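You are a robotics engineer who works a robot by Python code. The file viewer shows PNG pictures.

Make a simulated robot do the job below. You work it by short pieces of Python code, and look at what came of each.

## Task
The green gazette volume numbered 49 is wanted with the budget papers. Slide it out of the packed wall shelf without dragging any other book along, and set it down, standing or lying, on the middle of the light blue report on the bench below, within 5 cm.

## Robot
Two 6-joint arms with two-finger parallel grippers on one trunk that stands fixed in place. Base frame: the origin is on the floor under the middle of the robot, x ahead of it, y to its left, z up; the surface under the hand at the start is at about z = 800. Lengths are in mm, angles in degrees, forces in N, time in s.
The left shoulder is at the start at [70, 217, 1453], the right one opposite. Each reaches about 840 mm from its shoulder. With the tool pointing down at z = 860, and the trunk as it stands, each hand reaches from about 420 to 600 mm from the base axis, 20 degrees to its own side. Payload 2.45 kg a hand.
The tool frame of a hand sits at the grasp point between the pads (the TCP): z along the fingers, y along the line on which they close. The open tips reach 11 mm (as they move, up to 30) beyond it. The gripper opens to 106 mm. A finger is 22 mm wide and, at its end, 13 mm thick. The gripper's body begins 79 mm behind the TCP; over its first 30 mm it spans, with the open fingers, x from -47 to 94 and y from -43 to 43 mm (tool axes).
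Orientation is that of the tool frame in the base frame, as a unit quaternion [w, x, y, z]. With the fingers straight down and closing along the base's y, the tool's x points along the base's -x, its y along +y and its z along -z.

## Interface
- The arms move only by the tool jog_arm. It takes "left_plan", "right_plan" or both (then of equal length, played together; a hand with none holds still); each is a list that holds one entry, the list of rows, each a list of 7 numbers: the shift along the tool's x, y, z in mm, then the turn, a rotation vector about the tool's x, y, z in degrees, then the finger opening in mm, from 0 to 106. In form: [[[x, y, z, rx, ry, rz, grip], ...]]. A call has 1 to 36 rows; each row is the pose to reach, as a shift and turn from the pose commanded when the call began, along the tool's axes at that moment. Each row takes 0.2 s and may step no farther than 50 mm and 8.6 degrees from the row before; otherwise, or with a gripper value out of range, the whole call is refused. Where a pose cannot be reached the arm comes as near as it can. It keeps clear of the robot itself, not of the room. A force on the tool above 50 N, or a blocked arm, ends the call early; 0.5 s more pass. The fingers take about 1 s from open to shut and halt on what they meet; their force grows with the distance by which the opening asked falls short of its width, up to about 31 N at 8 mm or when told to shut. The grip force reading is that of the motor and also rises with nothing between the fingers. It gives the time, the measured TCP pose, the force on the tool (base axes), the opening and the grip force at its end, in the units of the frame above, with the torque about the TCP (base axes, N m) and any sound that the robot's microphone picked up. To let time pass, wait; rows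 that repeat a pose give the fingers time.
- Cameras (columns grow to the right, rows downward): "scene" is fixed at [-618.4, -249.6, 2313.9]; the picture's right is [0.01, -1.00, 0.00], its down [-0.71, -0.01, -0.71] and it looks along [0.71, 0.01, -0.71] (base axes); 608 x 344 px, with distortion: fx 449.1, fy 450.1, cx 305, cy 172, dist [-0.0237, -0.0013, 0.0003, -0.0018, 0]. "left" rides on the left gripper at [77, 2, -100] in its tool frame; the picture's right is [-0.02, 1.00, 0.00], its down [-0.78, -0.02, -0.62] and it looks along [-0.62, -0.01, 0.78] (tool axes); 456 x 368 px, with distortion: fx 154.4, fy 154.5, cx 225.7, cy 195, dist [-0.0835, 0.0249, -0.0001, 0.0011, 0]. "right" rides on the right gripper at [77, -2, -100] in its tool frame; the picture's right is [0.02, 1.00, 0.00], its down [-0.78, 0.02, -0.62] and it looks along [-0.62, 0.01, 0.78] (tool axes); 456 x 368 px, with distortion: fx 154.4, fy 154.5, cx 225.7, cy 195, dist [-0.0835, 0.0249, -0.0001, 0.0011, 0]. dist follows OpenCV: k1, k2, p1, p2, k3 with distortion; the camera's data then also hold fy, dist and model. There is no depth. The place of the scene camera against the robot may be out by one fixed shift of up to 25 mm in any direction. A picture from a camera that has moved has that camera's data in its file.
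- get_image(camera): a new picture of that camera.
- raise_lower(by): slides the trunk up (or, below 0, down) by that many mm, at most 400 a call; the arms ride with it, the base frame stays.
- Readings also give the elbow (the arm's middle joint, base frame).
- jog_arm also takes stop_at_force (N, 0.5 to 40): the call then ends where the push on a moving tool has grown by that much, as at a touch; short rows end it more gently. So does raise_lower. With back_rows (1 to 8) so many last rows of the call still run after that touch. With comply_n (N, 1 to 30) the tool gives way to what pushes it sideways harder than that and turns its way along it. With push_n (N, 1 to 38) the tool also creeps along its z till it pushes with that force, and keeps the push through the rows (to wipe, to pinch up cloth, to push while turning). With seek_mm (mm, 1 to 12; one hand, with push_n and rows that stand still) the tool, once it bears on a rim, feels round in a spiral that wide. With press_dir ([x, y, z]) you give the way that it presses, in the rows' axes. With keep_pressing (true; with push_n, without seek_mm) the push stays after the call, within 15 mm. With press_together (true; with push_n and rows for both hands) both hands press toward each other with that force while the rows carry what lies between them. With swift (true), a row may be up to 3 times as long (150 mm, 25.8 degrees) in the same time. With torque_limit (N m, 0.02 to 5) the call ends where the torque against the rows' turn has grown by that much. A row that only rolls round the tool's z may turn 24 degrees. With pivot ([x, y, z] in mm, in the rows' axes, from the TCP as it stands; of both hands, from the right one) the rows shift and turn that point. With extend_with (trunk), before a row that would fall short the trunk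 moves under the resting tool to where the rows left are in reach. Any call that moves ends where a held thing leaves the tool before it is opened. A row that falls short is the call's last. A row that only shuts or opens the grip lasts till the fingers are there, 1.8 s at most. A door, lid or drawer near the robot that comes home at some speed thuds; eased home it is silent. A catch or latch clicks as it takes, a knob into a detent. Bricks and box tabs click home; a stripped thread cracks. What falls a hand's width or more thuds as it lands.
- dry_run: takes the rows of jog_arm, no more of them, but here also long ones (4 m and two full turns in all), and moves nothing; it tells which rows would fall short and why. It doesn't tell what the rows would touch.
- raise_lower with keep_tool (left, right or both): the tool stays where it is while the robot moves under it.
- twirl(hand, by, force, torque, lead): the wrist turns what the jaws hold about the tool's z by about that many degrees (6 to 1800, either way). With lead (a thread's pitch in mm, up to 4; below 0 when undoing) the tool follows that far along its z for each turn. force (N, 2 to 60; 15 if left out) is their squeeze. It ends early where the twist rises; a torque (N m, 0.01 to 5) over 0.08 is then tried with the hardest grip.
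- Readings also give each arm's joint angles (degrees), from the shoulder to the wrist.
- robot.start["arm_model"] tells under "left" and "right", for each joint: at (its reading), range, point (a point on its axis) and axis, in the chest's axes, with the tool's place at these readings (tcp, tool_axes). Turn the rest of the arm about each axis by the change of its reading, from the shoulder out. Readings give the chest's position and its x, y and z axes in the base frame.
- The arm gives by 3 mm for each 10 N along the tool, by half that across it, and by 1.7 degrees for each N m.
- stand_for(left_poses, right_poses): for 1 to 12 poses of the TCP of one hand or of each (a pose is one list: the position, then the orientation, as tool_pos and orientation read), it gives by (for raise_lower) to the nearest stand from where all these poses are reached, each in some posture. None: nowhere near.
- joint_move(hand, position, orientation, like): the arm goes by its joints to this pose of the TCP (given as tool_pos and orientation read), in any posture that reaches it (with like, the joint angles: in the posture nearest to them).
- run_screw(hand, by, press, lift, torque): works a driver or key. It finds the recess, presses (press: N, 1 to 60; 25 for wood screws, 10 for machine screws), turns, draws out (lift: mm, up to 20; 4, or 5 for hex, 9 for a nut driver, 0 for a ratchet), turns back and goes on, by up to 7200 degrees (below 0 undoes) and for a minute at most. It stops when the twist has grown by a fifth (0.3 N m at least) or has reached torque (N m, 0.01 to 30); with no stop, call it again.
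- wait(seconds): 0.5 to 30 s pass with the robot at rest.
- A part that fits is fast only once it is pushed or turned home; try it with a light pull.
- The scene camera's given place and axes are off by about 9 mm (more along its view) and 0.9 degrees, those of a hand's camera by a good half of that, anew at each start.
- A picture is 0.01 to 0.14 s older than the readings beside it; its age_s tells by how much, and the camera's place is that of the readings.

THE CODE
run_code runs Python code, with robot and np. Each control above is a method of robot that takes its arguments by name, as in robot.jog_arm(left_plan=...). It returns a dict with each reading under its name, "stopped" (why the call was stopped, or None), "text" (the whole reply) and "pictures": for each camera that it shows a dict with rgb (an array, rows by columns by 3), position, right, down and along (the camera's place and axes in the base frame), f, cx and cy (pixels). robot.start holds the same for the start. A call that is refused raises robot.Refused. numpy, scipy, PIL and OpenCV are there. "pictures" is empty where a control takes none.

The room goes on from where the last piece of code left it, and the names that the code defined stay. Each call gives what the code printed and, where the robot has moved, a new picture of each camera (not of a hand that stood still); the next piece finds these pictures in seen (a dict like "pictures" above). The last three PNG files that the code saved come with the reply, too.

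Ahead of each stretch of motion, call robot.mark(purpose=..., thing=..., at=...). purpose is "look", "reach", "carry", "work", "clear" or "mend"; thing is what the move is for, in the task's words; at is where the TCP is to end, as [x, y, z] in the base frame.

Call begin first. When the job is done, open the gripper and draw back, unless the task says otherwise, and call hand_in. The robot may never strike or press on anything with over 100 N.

Request:
begin()

```text
The code runs in /workdir/runs/start0.
clock: 0.0
left_tool_pos: [401.7, 337.3, 1442.4]
left_orientation: [0.001, 0.0, 1.0, 0.0]
left_wrist_force: [-0.3, -0.1, 1.1]
left_torque: [0.02, -0.04, -0.04]
left_opening: 105.8
left_gripper_force: 0.0
left_joint angles: [4.5, 146.5, 0.0, 109.3, 145.8, -78.2, 10.7]
left_elbow: [78.6, 381.7, 1702.7]
right_tool_pos: [402.3, -339.0, 1445.0]
right_orientation: [0.0, 0.0, 1.0, 0.0]
right_wrist_force: [0.2, 0.6, 0.1]
right_torque: [0.0, 0.02, 0.0]
right_opening: 106.0
right_gripper_force: 0.1
right_joint angles: [4.6, 146.5, 0.0, 109.1, 145.9, -78.5, 10.6]
right_elbow: [78.1, -380.8, 1699.2]
trunk travel left (down, up): [-925.0, 15.0]
chest position: [3.1, -0.8, 1451.4]
chest axes: [[1.0, 0.0, -0.002], [0.0, 1.0, 0.0], [0.002, 0.0, 1.0]]
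at 0 s; pictures: scene, right, left
```

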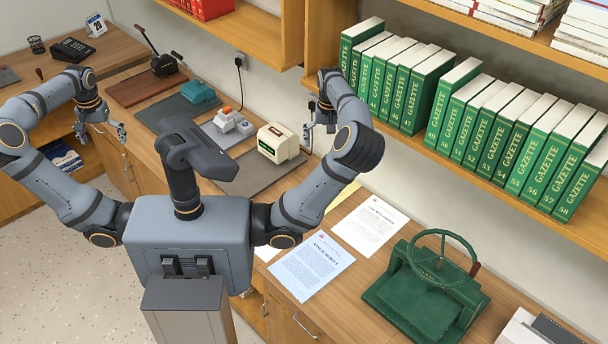

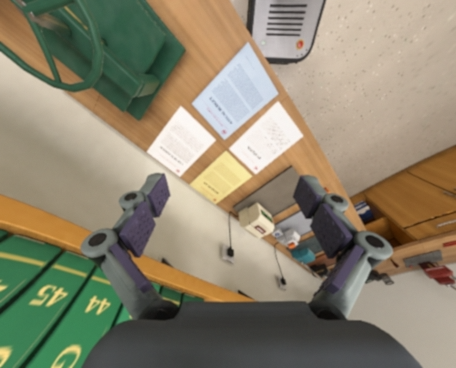

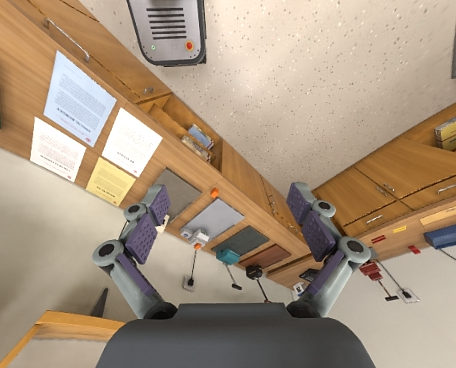

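```python
import cv2, numpy as np
from PIL import Image
S=robot.start
print(S.keys())
for k,v in S['pictures'].items():
    print(k,{a:(b if a!='rgb' else b.shape) for a,b in v.items()})
print(S['arm_model'])
def up(img,box=None,s=3,name='a.png'):
    if box: img=img[box[1]:box[3],box[0]:box[2]]
    im=cv2.resize(img,None,fx=s,fy=s,interpolation=cv2.INTER_CUBIC)
    Image.fromarray(im).save(name)
P0=S['pictures']
up(P0['scene']['rgb'],None,3,'s.png')
up(P0['scene']['rgb'],(320,0,608,240),5,'s2.png')
up(P0['right']['rgb'],None,3,'r.png')
```

```text
dict_keys(['stopped', 'text', 'clock', 'left_tool_pos', 'left_orientation', 'left_wrist_force', 'left_torque', 'left_opening', 'left_gripper_force', 'left_joint angles', 'left_elbow', 'right_tool_pos', 'right_orientation', 'right_wrist_force', 'right_torque', 'right_opening', 'right_gripper_force', 'right_joint angles', 'right_elbow', 'trunk travel left (down, up)', 'chest position', 'chest axes', 'pictures', 'arm_model'])
scene {'position': array([-618.4, -249.6, 2313.9]), 'right': array([ 0.0102, -0.9999,  0.    ]), 'down': array([-0.7064, -0.0072, -0.7078]), 'along': array([ 0.7078,  0.0072, -0.7064]), 'f': 449.1, 'cx': 305.0, 'cy': 172.0, 'fy': 450.1, 'dist': array([-0.0237, -0.0013,  0.0003, -0.0018,  0.    ]), 'model': 'radial', 'age_s': 0.053, 'rgb': (344, 608, 3)}
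right {'position': array([ 323.5, -339.9, 1543.5]), 'right': array([-0.0203,  0.9998,  0.0016]), 'down': array([0.7834, 0.0149, 0.6214]), 'along': array([ 0.6212,  0.0139, -0.7835]), 'f': 154.4, 'cx': 225.7, 'cy': 195.0, 'fy': 154.5, 'dist': array([-0.0835,  0.0249, -0.0001,  0.0011,  0.    ]), 'model': 'radial', 'age_s': 0.045, 'rgb': (368, 456, 3)}
left {'position': array([ 325.3,  338.5, 1541.6]), 'right': array([1.920e-02, 9.999e-01, 1.000e-04]), 'down': array([ 0.7819, -0.015 ,  0.6233]), 'along': array([ 0.6232, -0.012 , -0.782 ]), 'f': 154.4, 'cx': 225.7, 'cy': 195.0, 'fy': 154.5, 'dist': array([-0.0835,  0.0249, -0.0001,  0.0011,  0.    ]), 'model': 'radial', 'age_s': 0.042, 'rgb': (368, 456, 3)}
{'left': {'at': [4.47, 146.47, 0.0, 109.29, 145.77, -78.19, 10.73], 'range': [[-66.0, 170.0], [-23.0, 147.0], [0.0, 0.0], [2.0, 144.0], [-164.0, 164.0], [-115.0, 55.0], [-172.0, 172.0]], 'point': [[67.2, 147.7, 0.6], [67.2, 216.7, 0.6], [61.2, 266.0, 74.8], [76.8, 381.1, 250.2], [184.0, 377.7, 253.7], [395.1, 337.7, 210.0], [395.4, 337.7, 155.0]], 'axis': [[0.0, -1.0, 0.0], [0.9968, 0.0, 0.0799], [0.0, 0.0, 0.0], [0.0441, 0.8336, -0.5506], [-0.9628, 0.1825, 0.1991], [-0.1864, -0.9825, -0.0008], [-0.0057, 0.0002, 1.0]], 'slides': [False, False, False, False, False, False, False], 'tcp': [396.4, 337.6, -7.0], 'tool_axes': [[-1.0, 0.0002, -0.0057], [0.0002, 1.0, -0.0002], [0.0057, -0.0002, -1.0]]}, 'right': {'at': [4.56, 146.47, 0.0, 109.08, 145.87, -78.51, 10.65], 'range': [[-66.0, 170.0], [-23.0, 147.0], [0.0, 0.0], [2.0, 144.0], [-164.0, 164.0], [-115.0, 55.0], [-172.0, 172.0]], 'point': [[67.2, -147.6, 0.6], [67.2, -216.6, 0.6], [61.1, -265.9, 74.8], [76.5, -381.0, 250.3], [183.7, -377.8, 254.2], [395.0, -338.2, 211.5], [395.3, -338.2, 156.5]], 'axis': [[0.0, -1.0, 0.0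], [-0.9967, 0.0, -0.0814], [0.0, 0.0, 0.0], [-0.045, 0.8336, 0.5505], [0.9641, 0.1806, -0.1947], [0.1841, -0.9829, -0.0002], [0.0045, 0.0011, -1.0]], 'slides': [False, False, False, False, False, False, False], 'tcp': [396.0, -338.0, -5.5], 'tool_axes': [[-1.0, 0.0007, -0.0045], [0.0007, 1.0, 0.0011], [0.0045, 0.0011, -1.0]]}}
at 0 s; pictures: s.png, s2.png, r.png
```

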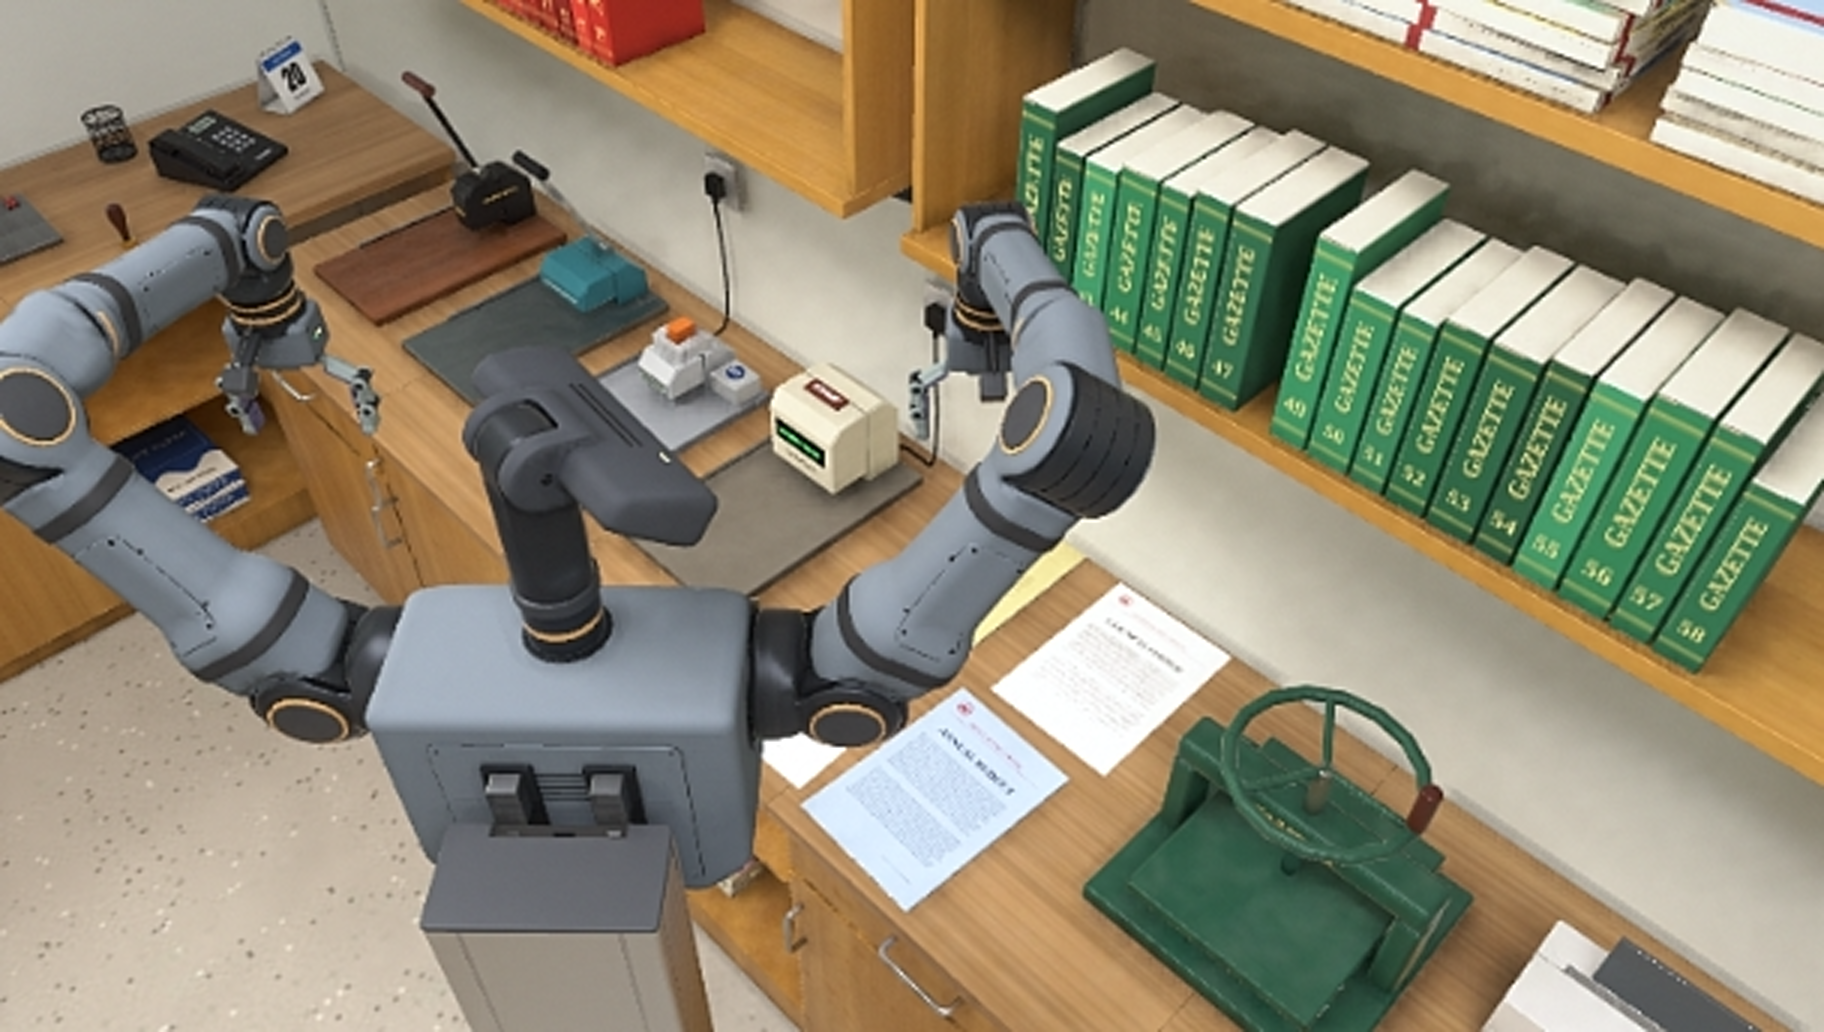

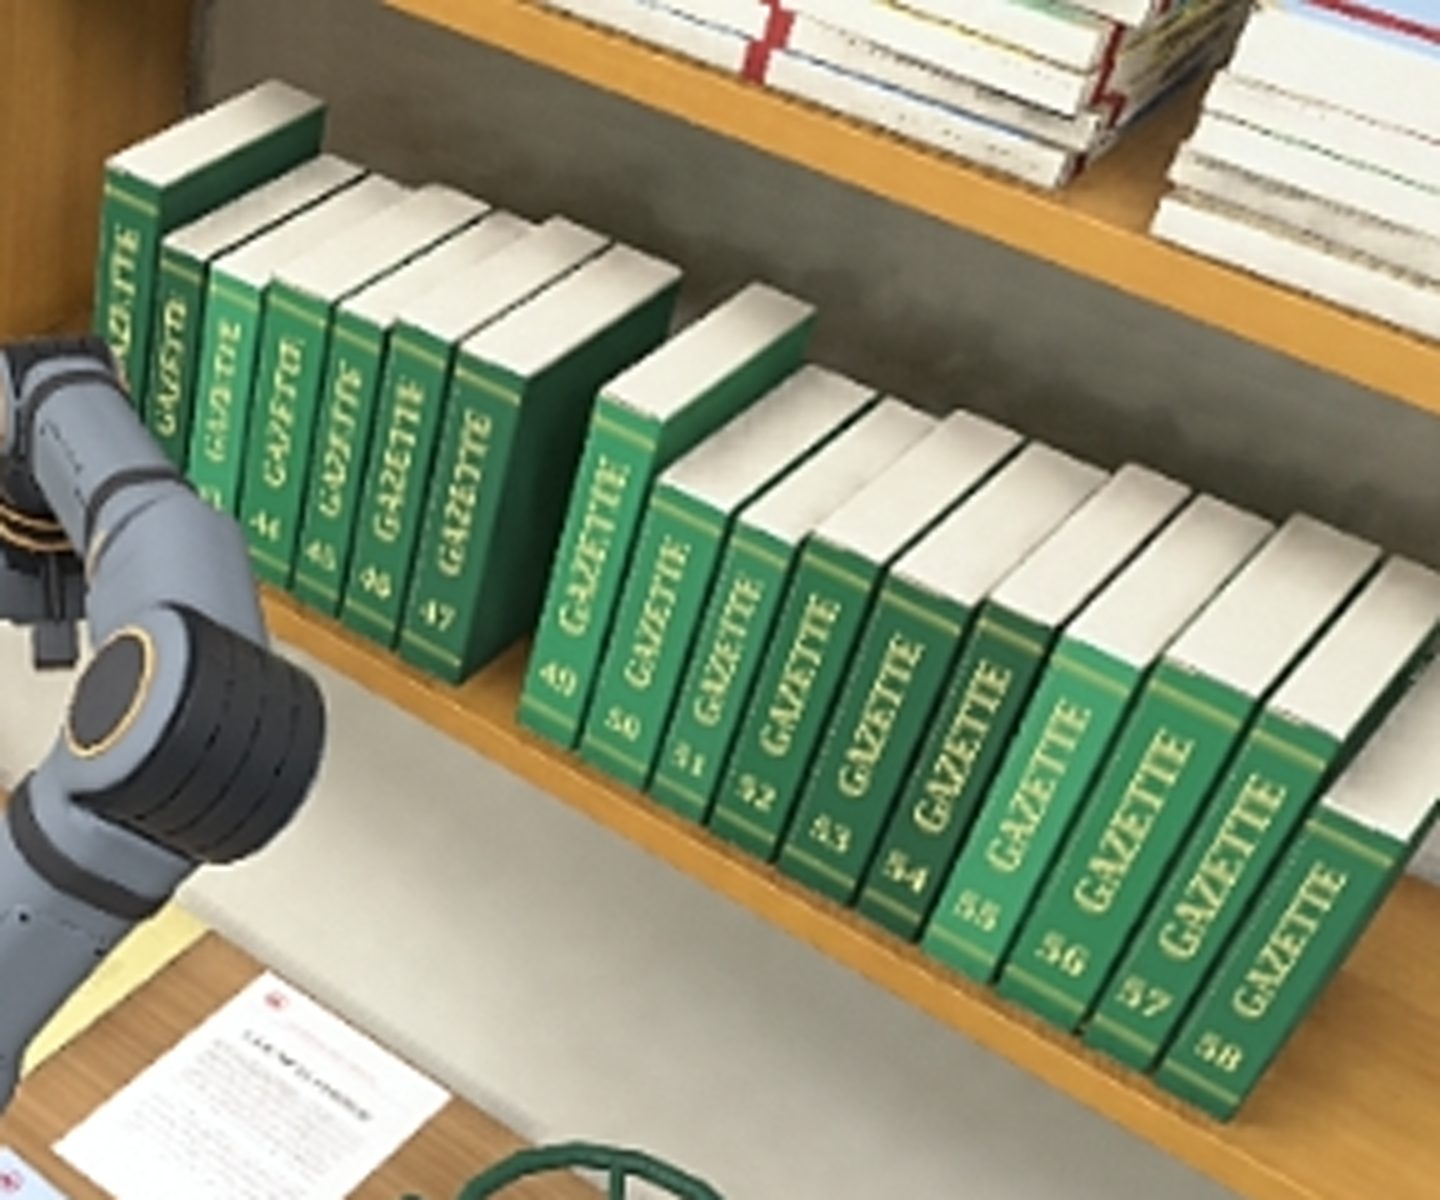

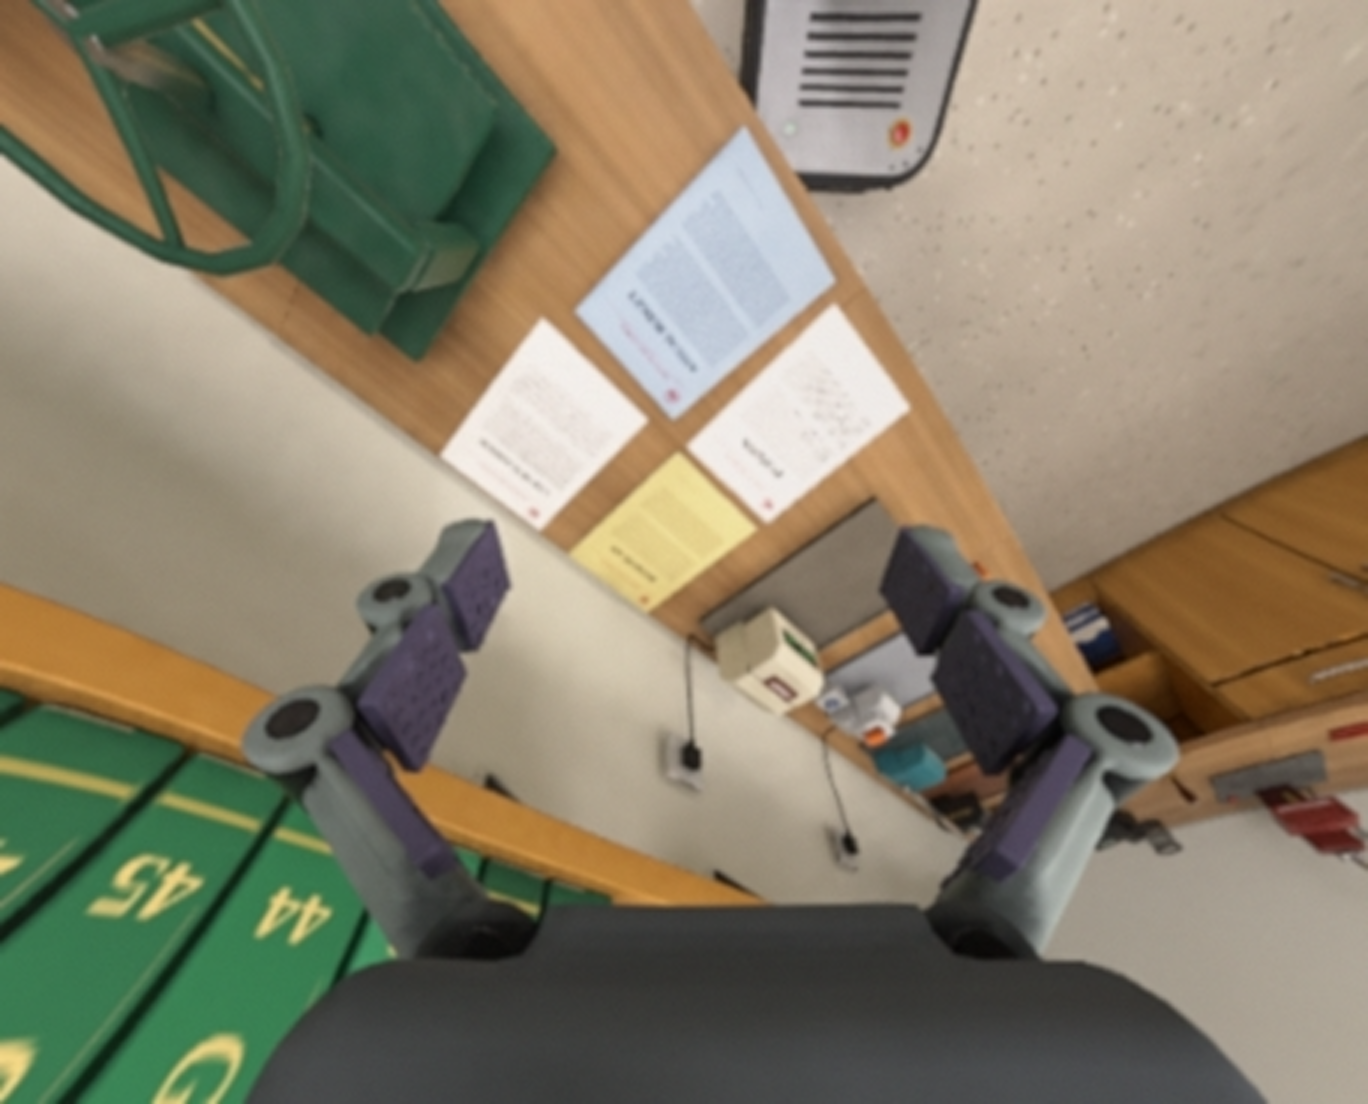

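```python
def ray(c,u,v):
    K=np.array([[c['f'],0,c['cx']],[0,c['fy'],c['cy']],[0,0,1]])
    p=cv2.undistortPointsIter(np.array([[[u,v]]],float),K,np.array(c['dist']),None,None,(3,100,1e-9))[0,0]
    d=p[0]*np.array(c['right'])+p[1]*np.array(c['down'])+np.array(c['along'])
    return np.array(c['position'],float),d/np.linalg.norm(d)
def proj(c,X):
    X=np.atleast_2d(np.array(X,float))-c['position']
    Y=np.stack([X@c['right'],X@c['down'],X@c['along']],1)
    K=np.array([[c['f'],0,c['cx']],[0,c['fy'],c['cy']],[0,0,1]])
    return cv2.projectPoints(Y,np.zeros(3),np.zeros(3),K,np.array(c['dist']))[0][:,0]
def tri(rs):
    A=np.zeros((3,3));b=np.zeros(3)
    for o,d in rs:
        M=np.eye(3)-np.outer(d,d);A+=M;b+=M@o
    X=np.linalg.solve(A,b)
    return X,[round(float(np.linalg.norm(np.cross(X-o,d))),1) for o,d in rs]
def onplane(r,p0,n):
    o,d=r;n=np.array(n,float);return o+d*((np.array(p0)-o)@n)/(d@n)
def onz(r,z): return onplane(r,[0,0,z],[0,0,1])
def U(p,s,box=(0,0)): return ((p[0]+.5)/s-.5+box[0],(p[1]+.5)/s-.5+box[1])
np.set_printoptions(precision=1,suppress=True)
sc=[(962,688),(1068,778),(907,910),(802,805)]
rr=[(675,420),(576,313),(745,125),(836,283)]
ll=[(93,147),(44,115),(57,51),(117,100)]
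for a,b,c in zip(sc,rr,ll):
    ra,rb,rc=ray(P0['scene'],*U(a,3)),ray(P0['right'],*U(b,3)),ray(P0['left'],*c)
    print(tri([ra,rb,rc]),tri([rb,rc]),onz(ra,800),onz(rb,800),onz(rc,800))
up(P0['left']['rgb'],(0,0,228,368),4,'l.png')
up(P0['right']['rgb'],(0,180,228,368),6,'r.png')
up(P0['scene']['rgb'],(390,40,510,170),10,'s2.png')
```

```text
(array([ 566.6, -323.8,  814.7]), [26.5, 15.0, 16.1]) (array([ 574.8, -338.6,  813.5]), [6.4, 6.4]) [ 558.1 -302.7  800. ] [ 572.6 -338.7  800. ] [ 586.4 -353.   800. ]
(array([ 416.5, -462.8,  817.7]), [27.1, 16.2, 15.6]) (array([ 423.8, -479.9,  814.6]), [6.4, 6.4]) [ 408.7 -442.1  800. ] [ 419.3 -482.7  800. ] [ 432.4 -497.2  800. ]
(array([ 220. , -251.8,  813.4]), [24.4, 12.6, 18.7]) (array([ 225.6, -264. ,  817.9]), [9.1, 9.1]) [ 213.8 -230.3  800. ] [ 213.7 -262.2  800. ] [ 232.5 -277.5  800. ]
(array([ 373.6, -110.7,  806.2]), [23.5, 9.9, 17.5]) (array([ 378.8, -122.5,  812. ]), [6.3, 6.3]) [363.5 -90.3 800. ] [ 373.3 -119.2  800. ] [ 386.1 -130.3  800. ]
at 0 s; pictures: l.png, r.png, s2.png
```

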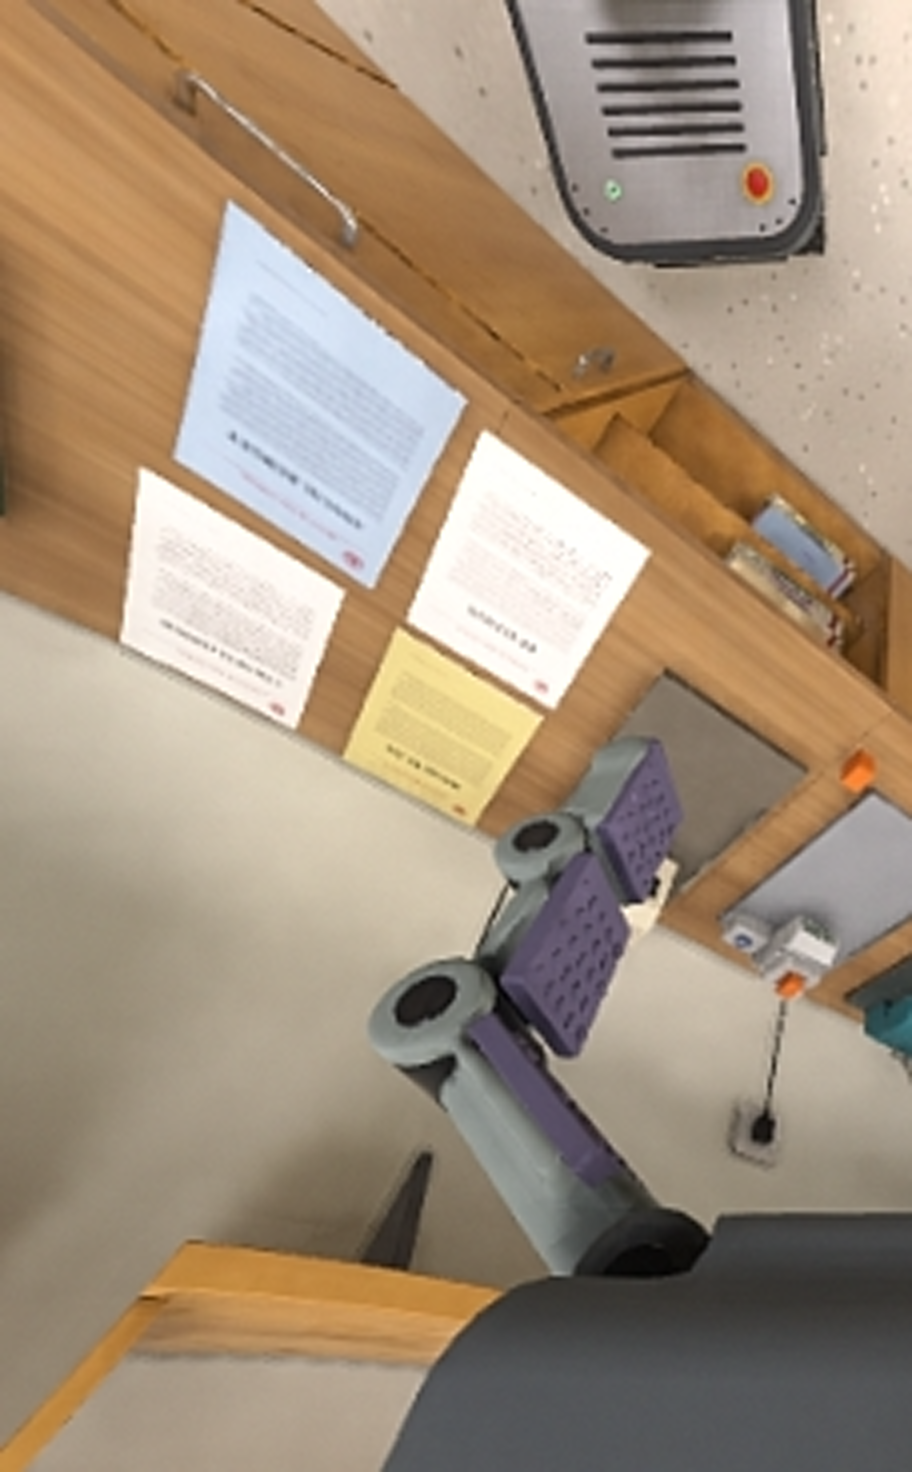

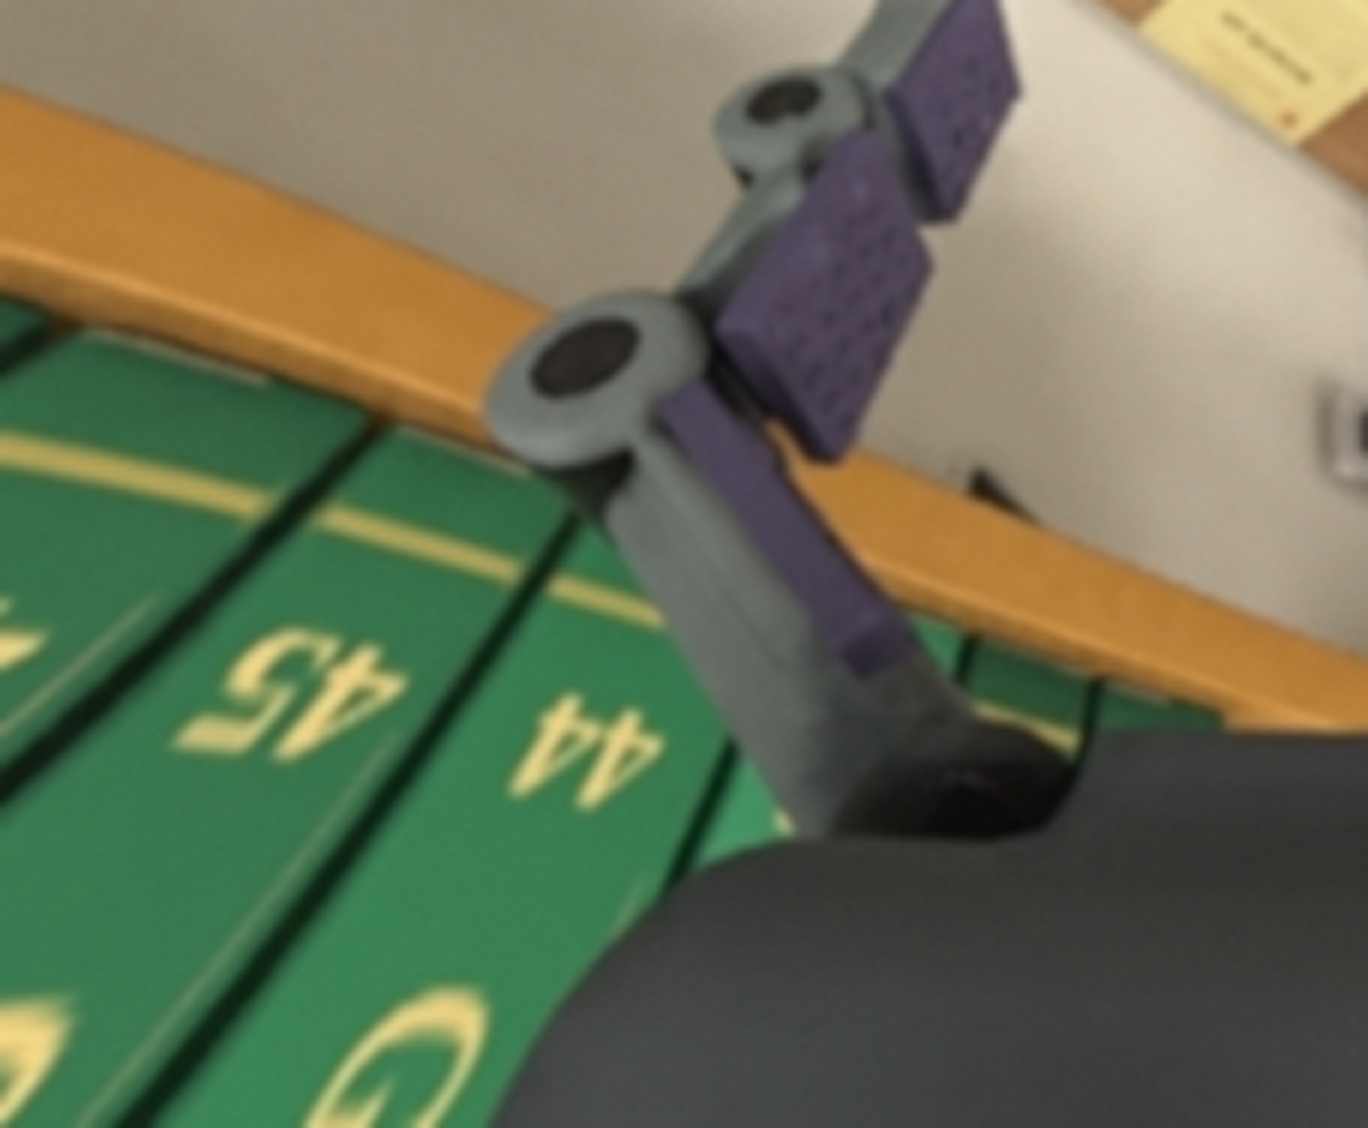

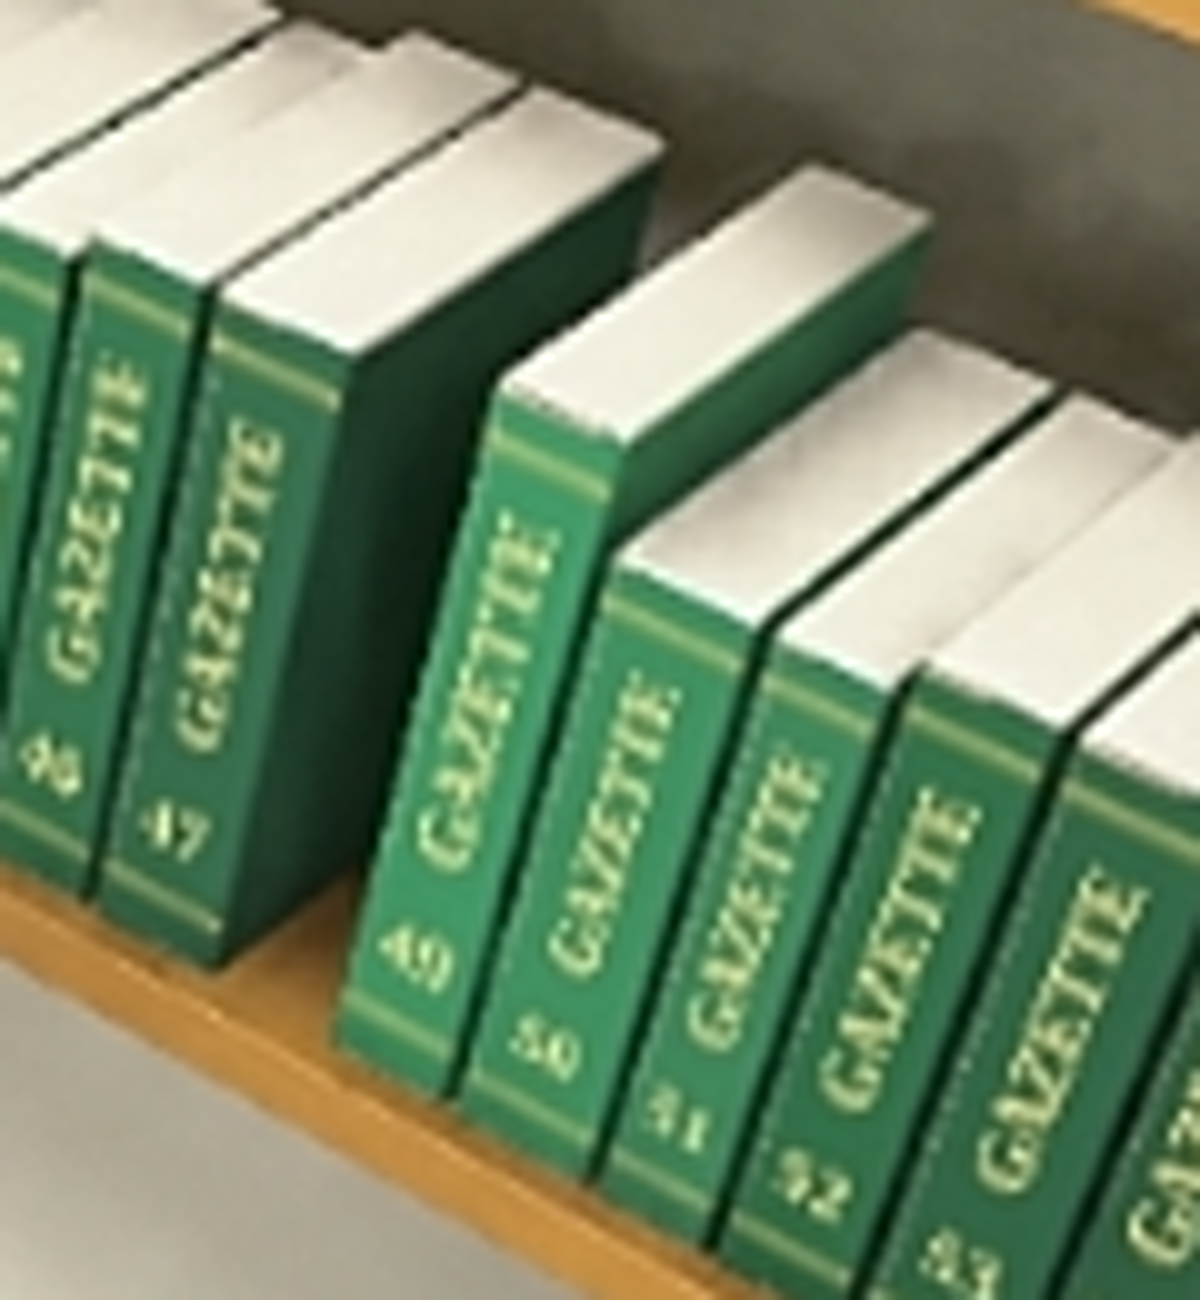

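```python
def avg(cam,n=6):
    ps=[robot.get_image(camera=cam)['pictures'][cam] for i in range(n)]
    c=dict(ps[-1]); c['rgb']=np.mean([p['rgb'].astype(float) for p in ps],0).round().astype(np.uint8); return c
A0={k:avg(k) for k in ['scene','left','right']}
def grid(img,box,s,name,step=10,pts=None):
    im=cv2.resize(img[box[1]:box[3],box[0]:box[2]],None,fx=s,fy=s,interpolation=cv2.INTER_CUBIC)
    im=np.ascontiguousarray(im)
    if pts is not None:
        for p in pts:
            q=(int(round((p[0]-box[0]+.5)*s-.5)),int(round((p[1]-box[1]+.5)*s-.5)))
            cv2.drawMarker(im,q,(255,0,0),cv2.MARKER_CROSS,12,1)
    Image.fromarray(im).save(name)
def q2R(q):
    from scipy.spatial.transform import Rotation as Rot
    return Rot.from_quat([q[1],q[2],q[3],q[0]]).as_matrix()
pl=np.array(S['left_tool_pos']);pr=np.array(S['right_tool_pos'])
pts=proj(A0['scene'],[pl+[0,53,-11],pl+[0,-53,-11],pr+[0,53,-11],pr+[0,-53,-11]])
print(pts)
grid(A0['scene']['rgb'],(55,80,145,160),12,'a.png',pts=pts)
grid(A0['scene']['rgb'],(280,60,380,160),10,'b.png',pts=pts)
grid(A0['scene']['rgb'],(240,170,420,315),7,'c.png')
```

```text
[[ 96.2 138.6]
 [131.1 138.8]
 [320.6 139.2]
 [356.  139.5]]
at 0 s; pictures: a.png, b.png, c.png
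```

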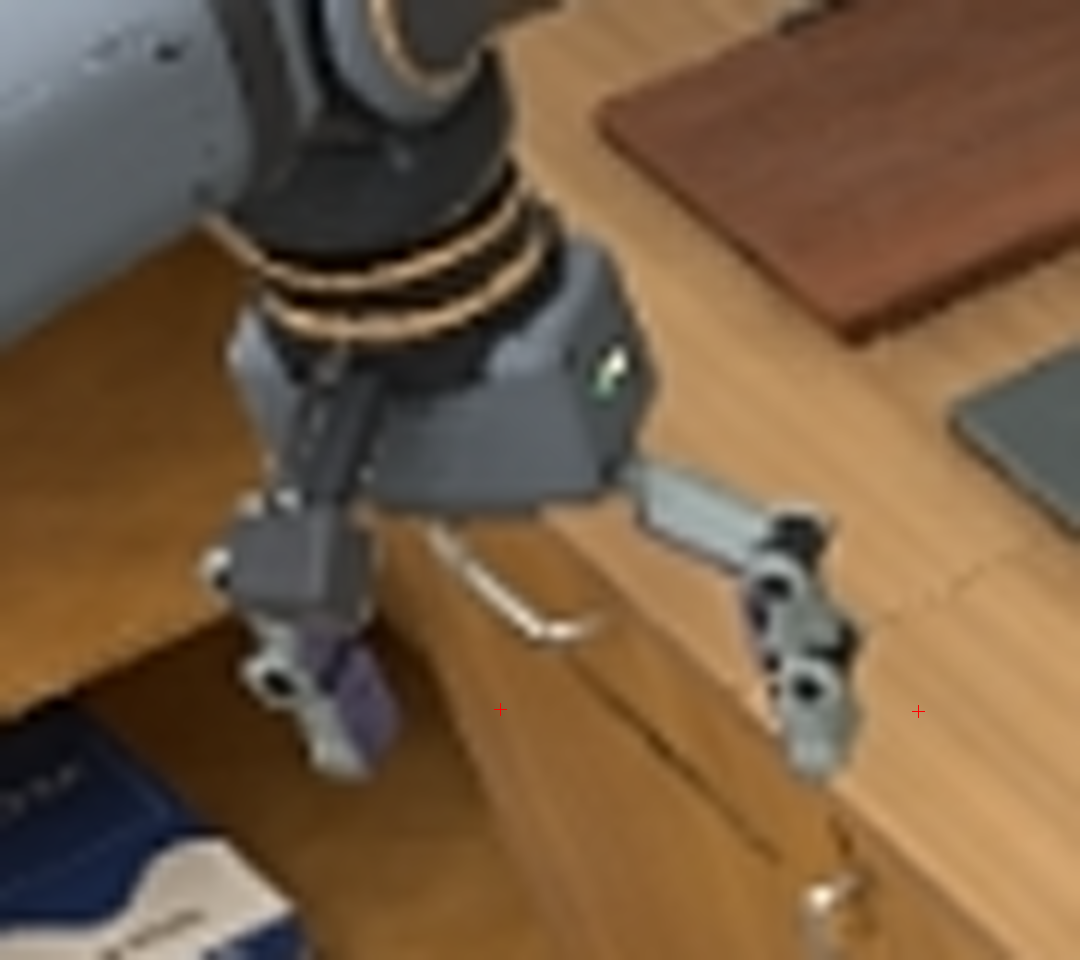

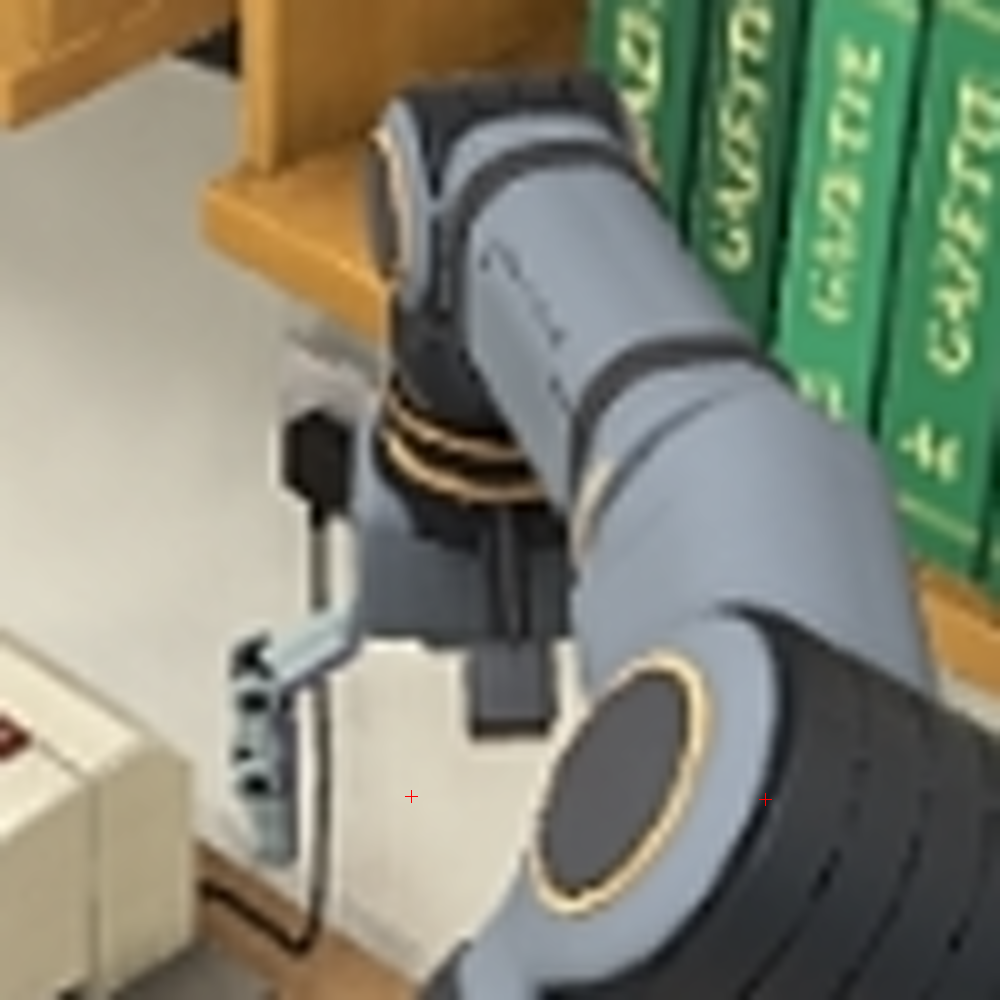

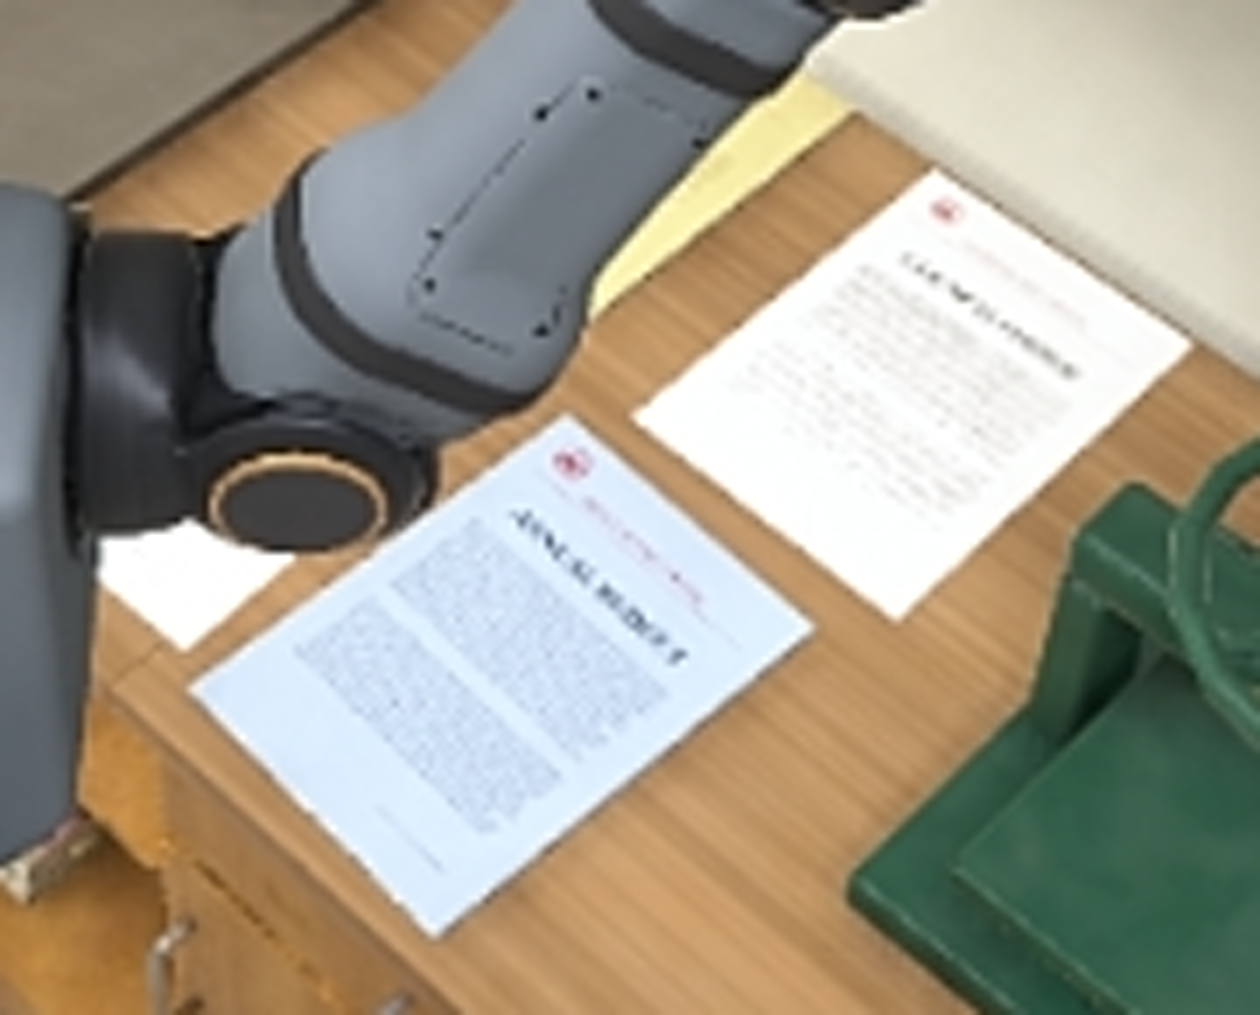

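```python
grid(A0['scene']['rgb'],(360,90,450,160),14,'a.png')
grid(A0['right']['rgb'],(130,25,320,215),7,'b.png')
grid(A0['left']['rgb'],(20,40,180,215),7,'c.png')
```

```text
at 0 s; pictures: a.png, b.png, c.png
```

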